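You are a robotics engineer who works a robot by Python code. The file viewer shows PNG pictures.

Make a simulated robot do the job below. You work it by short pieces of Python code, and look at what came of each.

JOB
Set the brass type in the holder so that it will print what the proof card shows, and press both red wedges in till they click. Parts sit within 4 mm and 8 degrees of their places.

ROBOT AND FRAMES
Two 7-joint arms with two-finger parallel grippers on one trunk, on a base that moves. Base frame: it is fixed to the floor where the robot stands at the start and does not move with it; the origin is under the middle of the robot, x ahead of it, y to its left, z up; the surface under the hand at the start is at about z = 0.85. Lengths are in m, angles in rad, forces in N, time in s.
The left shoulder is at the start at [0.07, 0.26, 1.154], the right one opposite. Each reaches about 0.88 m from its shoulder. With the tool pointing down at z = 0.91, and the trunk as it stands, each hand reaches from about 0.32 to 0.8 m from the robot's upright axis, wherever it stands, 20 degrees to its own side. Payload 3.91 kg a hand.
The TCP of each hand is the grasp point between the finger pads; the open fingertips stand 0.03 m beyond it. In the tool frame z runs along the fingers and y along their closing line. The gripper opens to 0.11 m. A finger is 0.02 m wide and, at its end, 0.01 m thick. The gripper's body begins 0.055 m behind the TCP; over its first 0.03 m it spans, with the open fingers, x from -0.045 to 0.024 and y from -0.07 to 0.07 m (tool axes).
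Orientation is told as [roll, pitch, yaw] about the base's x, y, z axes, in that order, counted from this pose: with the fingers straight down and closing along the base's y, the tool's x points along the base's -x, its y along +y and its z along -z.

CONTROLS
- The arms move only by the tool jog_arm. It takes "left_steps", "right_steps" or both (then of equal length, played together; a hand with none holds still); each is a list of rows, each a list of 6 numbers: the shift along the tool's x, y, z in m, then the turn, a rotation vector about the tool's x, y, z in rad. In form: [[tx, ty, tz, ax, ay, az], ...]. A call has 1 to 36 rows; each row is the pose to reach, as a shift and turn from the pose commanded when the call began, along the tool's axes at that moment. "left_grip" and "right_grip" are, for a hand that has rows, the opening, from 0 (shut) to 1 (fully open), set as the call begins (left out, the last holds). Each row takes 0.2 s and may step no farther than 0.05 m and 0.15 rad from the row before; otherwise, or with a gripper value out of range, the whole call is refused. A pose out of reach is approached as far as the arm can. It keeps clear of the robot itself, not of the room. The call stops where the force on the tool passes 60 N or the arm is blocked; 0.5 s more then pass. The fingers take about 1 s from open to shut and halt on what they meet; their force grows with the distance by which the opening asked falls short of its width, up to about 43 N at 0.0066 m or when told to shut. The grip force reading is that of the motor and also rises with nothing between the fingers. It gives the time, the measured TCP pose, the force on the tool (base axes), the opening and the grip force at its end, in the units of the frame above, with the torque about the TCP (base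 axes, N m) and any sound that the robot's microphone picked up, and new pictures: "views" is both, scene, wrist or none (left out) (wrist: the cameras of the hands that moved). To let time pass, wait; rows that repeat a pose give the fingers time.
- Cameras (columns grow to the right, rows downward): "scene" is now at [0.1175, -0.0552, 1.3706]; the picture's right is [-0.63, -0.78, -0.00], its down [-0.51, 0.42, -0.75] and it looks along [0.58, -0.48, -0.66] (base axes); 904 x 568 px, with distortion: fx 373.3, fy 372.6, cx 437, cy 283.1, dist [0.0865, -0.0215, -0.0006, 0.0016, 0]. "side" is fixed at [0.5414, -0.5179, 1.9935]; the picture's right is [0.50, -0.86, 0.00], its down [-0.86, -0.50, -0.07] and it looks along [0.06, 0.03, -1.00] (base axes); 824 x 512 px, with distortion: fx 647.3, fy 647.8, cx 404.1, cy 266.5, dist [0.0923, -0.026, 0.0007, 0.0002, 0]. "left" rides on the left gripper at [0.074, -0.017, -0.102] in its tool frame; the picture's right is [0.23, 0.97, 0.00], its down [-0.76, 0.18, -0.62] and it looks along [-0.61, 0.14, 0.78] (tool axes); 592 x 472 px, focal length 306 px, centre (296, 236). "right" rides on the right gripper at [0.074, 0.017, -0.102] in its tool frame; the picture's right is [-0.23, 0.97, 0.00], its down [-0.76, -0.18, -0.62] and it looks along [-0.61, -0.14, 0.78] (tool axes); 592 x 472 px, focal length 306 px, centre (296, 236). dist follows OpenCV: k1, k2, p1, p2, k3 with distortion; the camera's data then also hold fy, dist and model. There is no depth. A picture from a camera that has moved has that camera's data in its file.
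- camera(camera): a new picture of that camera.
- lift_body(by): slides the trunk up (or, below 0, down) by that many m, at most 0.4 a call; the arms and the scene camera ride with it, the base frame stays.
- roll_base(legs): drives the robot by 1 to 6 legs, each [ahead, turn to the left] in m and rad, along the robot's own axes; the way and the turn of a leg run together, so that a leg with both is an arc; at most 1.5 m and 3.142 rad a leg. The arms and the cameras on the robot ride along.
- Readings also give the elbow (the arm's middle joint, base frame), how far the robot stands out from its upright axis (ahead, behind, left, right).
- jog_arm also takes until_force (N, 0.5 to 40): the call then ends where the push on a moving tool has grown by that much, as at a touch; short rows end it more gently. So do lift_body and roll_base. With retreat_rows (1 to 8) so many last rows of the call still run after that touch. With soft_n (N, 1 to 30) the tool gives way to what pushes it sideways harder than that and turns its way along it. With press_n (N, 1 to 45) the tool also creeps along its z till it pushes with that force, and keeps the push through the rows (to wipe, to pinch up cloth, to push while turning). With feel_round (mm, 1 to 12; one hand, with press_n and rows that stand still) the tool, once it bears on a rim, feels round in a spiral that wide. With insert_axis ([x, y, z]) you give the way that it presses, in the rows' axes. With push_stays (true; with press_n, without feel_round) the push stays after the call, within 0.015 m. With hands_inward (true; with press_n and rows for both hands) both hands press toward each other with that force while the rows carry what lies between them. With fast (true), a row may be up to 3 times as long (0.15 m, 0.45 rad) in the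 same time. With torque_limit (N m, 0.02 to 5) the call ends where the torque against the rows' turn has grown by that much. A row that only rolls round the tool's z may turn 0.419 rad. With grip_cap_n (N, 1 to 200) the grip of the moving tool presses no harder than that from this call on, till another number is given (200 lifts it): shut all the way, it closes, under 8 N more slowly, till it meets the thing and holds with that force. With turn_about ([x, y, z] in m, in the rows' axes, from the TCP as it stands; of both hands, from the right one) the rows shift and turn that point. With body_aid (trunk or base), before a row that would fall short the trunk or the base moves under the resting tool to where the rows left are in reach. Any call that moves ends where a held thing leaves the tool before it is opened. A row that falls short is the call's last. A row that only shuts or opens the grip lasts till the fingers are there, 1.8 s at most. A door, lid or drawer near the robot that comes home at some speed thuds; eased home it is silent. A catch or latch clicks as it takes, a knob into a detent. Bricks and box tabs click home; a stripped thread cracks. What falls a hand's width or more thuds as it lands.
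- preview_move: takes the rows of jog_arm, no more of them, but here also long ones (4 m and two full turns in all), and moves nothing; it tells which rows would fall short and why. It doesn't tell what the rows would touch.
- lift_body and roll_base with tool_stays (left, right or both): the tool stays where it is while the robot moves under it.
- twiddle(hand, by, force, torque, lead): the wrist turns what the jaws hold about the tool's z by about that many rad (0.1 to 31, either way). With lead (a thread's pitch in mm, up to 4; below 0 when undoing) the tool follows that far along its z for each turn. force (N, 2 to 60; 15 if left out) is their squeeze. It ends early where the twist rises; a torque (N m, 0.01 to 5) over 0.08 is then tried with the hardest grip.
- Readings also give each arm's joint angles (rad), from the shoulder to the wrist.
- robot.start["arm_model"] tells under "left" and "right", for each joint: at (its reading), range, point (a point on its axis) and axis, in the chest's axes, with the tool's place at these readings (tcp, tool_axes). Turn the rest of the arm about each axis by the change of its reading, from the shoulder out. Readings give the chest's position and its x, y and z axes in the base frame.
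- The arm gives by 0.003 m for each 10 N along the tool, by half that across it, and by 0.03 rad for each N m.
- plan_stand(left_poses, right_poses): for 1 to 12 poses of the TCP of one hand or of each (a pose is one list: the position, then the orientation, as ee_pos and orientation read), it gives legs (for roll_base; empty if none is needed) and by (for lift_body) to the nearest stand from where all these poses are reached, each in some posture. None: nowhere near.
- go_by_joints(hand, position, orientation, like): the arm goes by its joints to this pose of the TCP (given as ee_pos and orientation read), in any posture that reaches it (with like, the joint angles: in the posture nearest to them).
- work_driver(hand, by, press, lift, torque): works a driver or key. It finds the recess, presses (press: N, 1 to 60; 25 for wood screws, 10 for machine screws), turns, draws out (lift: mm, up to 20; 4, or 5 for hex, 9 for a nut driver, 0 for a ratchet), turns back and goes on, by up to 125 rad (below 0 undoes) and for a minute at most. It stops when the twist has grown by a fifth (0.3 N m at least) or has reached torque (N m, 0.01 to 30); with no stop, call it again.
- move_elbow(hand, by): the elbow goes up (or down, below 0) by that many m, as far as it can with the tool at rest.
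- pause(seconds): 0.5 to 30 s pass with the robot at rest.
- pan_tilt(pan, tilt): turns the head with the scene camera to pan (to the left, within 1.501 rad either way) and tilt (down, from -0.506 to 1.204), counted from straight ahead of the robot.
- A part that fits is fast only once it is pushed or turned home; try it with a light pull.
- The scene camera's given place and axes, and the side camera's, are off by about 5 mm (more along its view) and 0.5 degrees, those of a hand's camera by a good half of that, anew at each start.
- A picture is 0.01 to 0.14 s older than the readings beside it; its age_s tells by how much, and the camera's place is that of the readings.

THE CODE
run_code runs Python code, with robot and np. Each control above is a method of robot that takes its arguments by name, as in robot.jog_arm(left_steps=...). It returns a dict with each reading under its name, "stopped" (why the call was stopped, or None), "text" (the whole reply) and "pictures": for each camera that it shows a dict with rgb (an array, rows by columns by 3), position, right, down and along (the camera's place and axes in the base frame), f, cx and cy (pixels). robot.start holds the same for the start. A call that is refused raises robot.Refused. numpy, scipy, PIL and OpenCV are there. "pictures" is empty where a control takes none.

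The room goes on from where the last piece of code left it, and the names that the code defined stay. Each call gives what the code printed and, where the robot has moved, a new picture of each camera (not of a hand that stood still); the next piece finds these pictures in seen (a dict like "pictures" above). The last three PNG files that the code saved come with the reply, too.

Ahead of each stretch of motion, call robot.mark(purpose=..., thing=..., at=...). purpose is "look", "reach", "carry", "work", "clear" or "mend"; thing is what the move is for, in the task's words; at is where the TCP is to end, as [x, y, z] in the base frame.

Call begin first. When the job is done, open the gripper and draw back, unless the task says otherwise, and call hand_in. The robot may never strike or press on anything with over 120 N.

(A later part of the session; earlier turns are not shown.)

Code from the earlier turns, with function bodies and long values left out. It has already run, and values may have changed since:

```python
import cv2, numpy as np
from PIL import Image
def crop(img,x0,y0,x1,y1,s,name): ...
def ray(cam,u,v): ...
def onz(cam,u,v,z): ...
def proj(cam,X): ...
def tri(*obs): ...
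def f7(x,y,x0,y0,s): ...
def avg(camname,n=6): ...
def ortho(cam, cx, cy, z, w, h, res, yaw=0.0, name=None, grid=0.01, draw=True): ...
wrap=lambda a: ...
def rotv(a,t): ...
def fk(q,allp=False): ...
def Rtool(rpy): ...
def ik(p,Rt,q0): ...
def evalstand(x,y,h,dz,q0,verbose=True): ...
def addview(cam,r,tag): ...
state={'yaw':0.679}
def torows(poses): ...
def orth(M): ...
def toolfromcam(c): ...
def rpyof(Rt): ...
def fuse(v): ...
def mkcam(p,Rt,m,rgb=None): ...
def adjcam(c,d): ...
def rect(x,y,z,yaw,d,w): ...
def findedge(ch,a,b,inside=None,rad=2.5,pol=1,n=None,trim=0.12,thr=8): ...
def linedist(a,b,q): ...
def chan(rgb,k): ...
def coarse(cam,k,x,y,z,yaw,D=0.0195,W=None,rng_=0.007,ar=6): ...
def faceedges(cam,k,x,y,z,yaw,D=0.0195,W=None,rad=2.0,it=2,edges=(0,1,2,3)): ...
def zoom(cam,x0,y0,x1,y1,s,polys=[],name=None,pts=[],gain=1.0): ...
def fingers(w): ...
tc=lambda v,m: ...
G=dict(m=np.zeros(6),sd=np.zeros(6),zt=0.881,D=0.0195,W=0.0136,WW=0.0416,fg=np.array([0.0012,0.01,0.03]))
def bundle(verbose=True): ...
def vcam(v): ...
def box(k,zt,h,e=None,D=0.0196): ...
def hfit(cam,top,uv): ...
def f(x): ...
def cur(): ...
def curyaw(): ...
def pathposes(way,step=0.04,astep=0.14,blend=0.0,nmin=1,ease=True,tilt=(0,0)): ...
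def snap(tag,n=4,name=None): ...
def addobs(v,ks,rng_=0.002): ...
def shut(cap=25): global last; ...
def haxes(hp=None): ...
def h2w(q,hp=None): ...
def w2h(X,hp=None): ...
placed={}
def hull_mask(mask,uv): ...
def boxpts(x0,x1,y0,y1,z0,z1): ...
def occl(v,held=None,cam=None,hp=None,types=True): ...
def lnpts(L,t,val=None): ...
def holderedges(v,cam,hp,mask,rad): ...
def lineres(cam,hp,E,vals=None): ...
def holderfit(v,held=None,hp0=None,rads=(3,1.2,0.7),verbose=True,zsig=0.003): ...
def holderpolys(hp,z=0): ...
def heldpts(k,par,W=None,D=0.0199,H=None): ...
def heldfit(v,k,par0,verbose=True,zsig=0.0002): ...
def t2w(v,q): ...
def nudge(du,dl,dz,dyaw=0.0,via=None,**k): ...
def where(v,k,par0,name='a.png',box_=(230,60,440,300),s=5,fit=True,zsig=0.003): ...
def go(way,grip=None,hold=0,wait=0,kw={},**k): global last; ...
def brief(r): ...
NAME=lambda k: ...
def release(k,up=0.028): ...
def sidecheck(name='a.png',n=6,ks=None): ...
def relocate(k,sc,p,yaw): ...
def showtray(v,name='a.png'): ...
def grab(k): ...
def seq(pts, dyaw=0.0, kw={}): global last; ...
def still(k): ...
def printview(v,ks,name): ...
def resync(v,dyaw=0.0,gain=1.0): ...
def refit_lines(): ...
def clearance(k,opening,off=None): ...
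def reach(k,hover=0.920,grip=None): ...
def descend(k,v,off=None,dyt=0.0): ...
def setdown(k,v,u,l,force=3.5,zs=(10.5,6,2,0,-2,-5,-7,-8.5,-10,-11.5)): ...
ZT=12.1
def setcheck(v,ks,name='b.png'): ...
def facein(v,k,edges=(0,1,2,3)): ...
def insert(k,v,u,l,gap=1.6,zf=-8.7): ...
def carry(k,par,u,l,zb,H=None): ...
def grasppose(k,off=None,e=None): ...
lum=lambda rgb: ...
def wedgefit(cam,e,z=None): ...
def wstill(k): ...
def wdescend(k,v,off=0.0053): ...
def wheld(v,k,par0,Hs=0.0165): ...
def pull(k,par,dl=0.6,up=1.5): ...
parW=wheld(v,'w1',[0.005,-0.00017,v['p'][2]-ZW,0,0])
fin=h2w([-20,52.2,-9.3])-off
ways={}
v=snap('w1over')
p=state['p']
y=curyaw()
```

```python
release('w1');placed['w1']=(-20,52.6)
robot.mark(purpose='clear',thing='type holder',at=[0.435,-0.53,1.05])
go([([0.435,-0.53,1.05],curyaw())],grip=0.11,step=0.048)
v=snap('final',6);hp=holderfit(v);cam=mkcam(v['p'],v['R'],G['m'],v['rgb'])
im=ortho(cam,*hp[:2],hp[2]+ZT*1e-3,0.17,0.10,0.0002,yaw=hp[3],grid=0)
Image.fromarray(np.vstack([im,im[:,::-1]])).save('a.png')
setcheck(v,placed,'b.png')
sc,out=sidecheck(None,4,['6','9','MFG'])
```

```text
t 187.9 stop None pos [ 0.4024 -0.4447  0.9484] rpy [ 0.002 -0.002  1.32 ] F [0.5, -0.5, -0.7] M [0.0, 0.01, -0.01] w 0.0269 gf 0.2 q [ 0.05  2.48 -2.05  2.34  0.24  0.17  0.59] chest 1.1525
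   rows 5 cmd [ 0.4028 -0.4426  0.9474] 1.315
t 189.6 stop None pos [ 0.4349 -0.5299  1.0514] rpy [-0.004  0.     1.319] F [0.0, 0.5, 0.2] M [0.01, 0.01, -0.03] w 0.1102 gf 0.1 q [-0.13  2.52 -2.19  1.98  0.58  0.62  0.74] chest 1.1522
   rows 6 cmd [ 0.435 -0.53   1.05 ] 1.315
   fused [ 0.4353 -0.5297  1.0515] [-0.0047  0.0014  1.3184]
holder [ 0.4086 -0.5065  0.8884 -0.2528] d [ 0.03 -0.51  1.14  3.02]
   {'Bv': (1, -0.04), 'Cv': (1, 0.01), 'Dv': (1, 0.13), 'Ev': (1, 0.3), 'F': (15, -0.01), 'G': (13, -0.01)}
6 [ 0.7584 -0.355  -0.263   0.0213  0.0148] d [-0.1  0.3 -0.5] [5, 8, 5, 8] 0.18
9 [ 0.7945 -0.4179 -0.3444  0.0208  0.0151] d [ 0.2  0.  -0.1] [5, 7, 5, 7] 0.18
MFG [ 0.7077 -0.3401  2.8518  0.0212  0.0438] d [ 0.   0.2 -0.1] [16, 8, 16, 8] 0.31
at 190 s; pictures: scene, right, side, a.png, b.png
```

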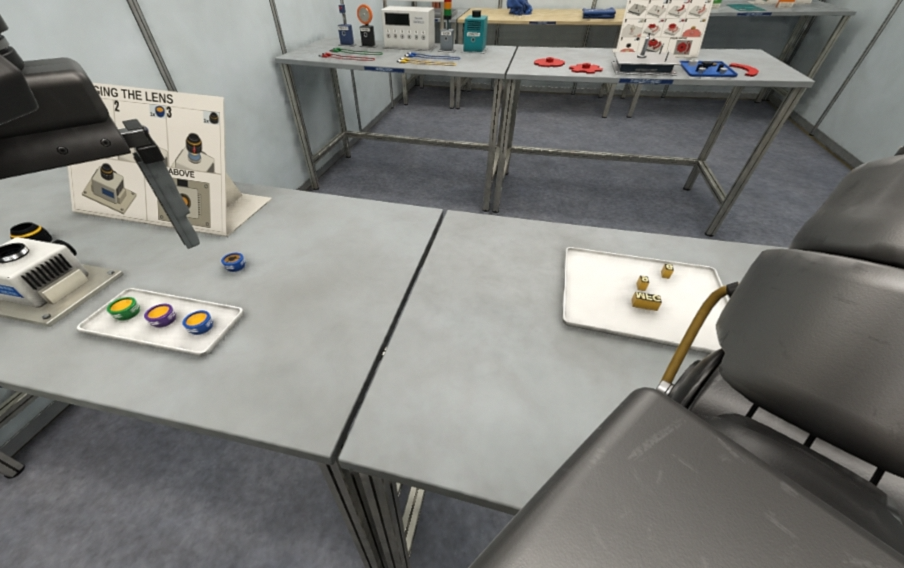

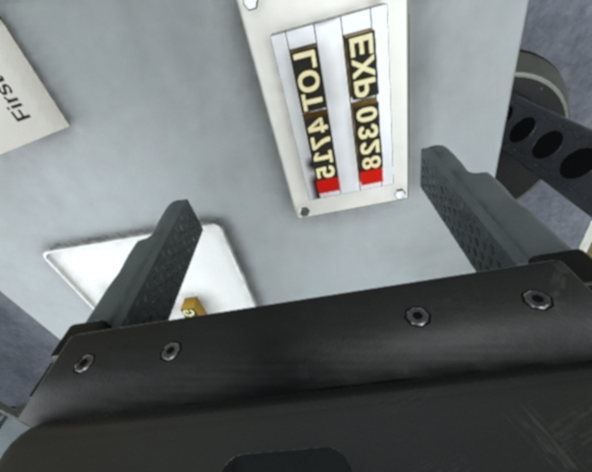

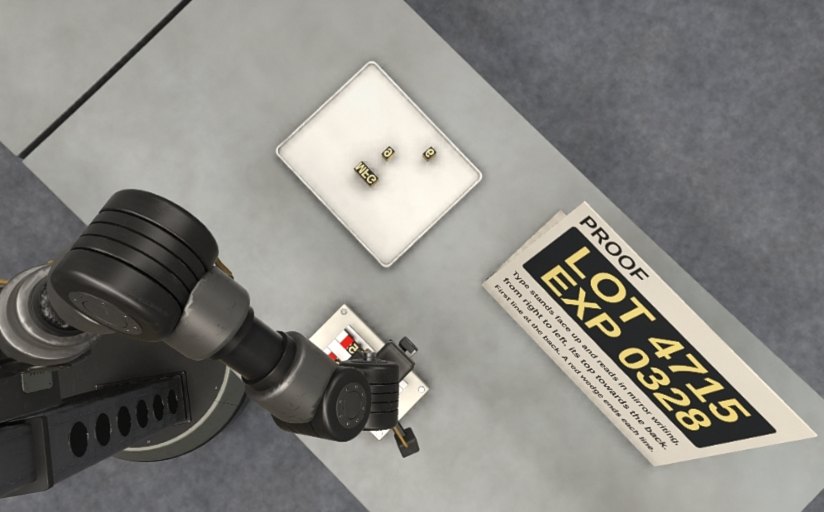

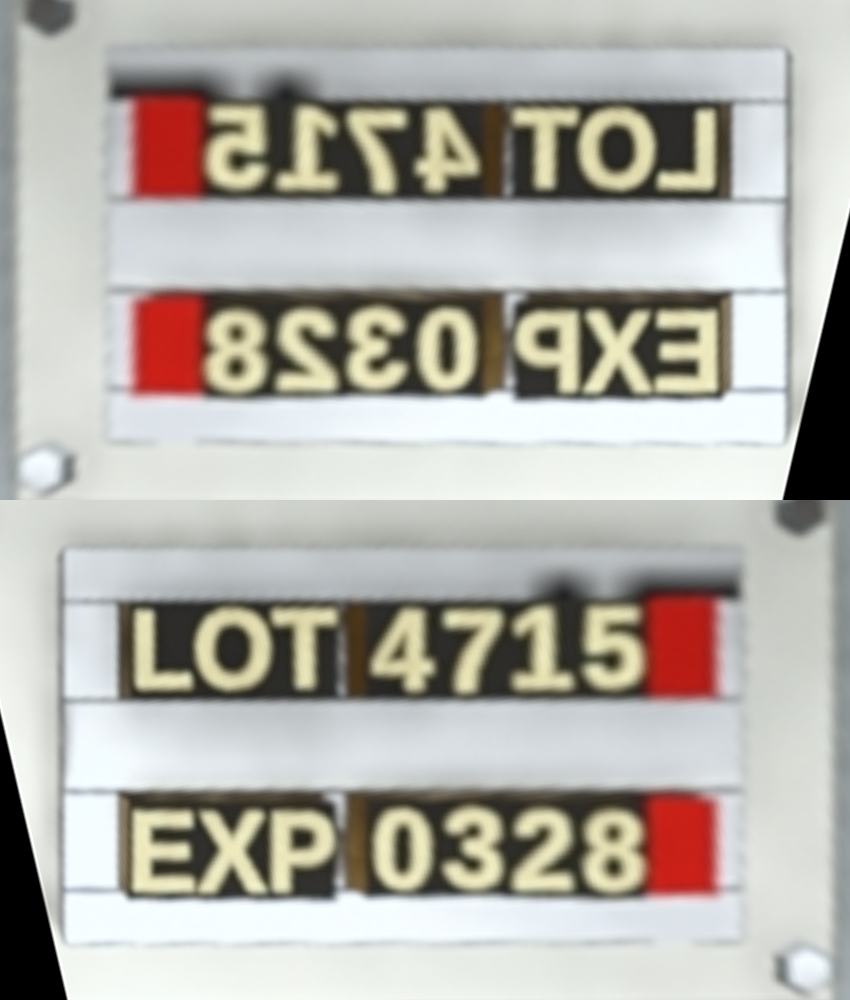

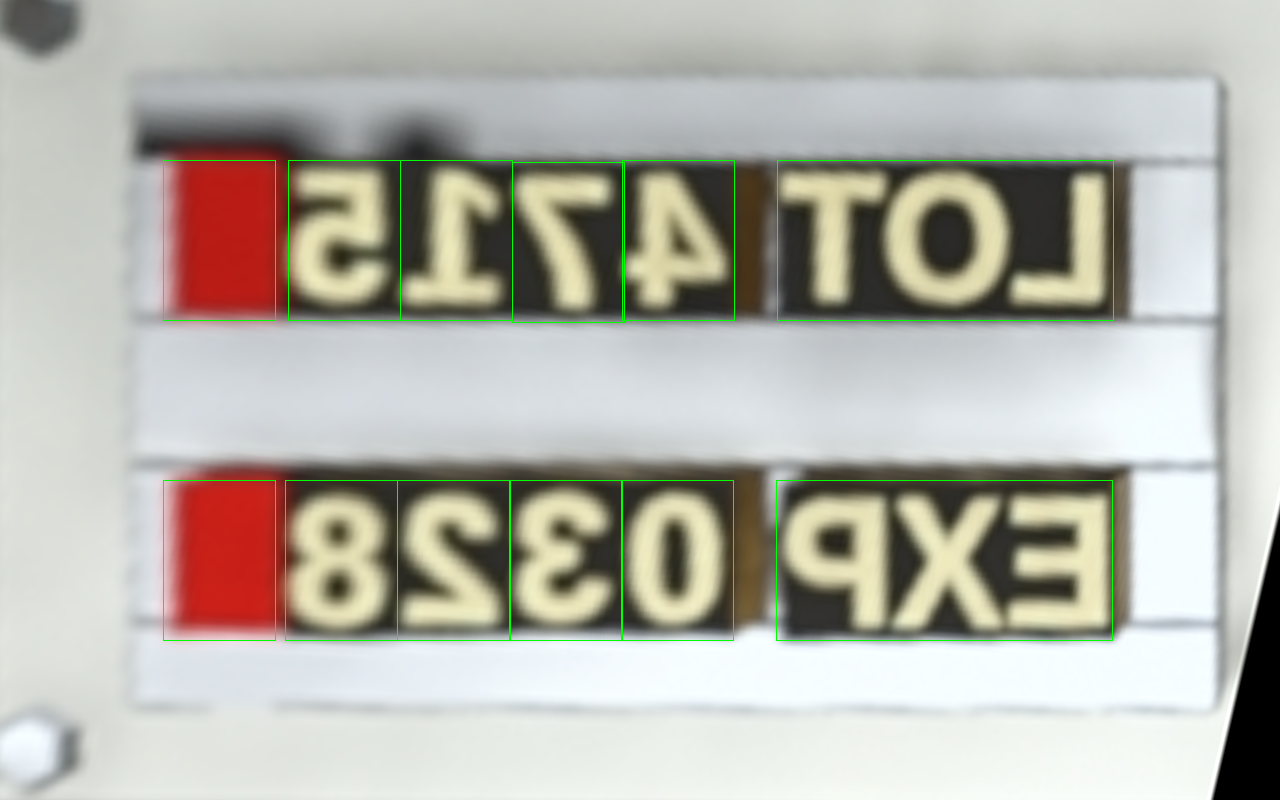

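Request:
hand_in()

```text
Handed in.
```

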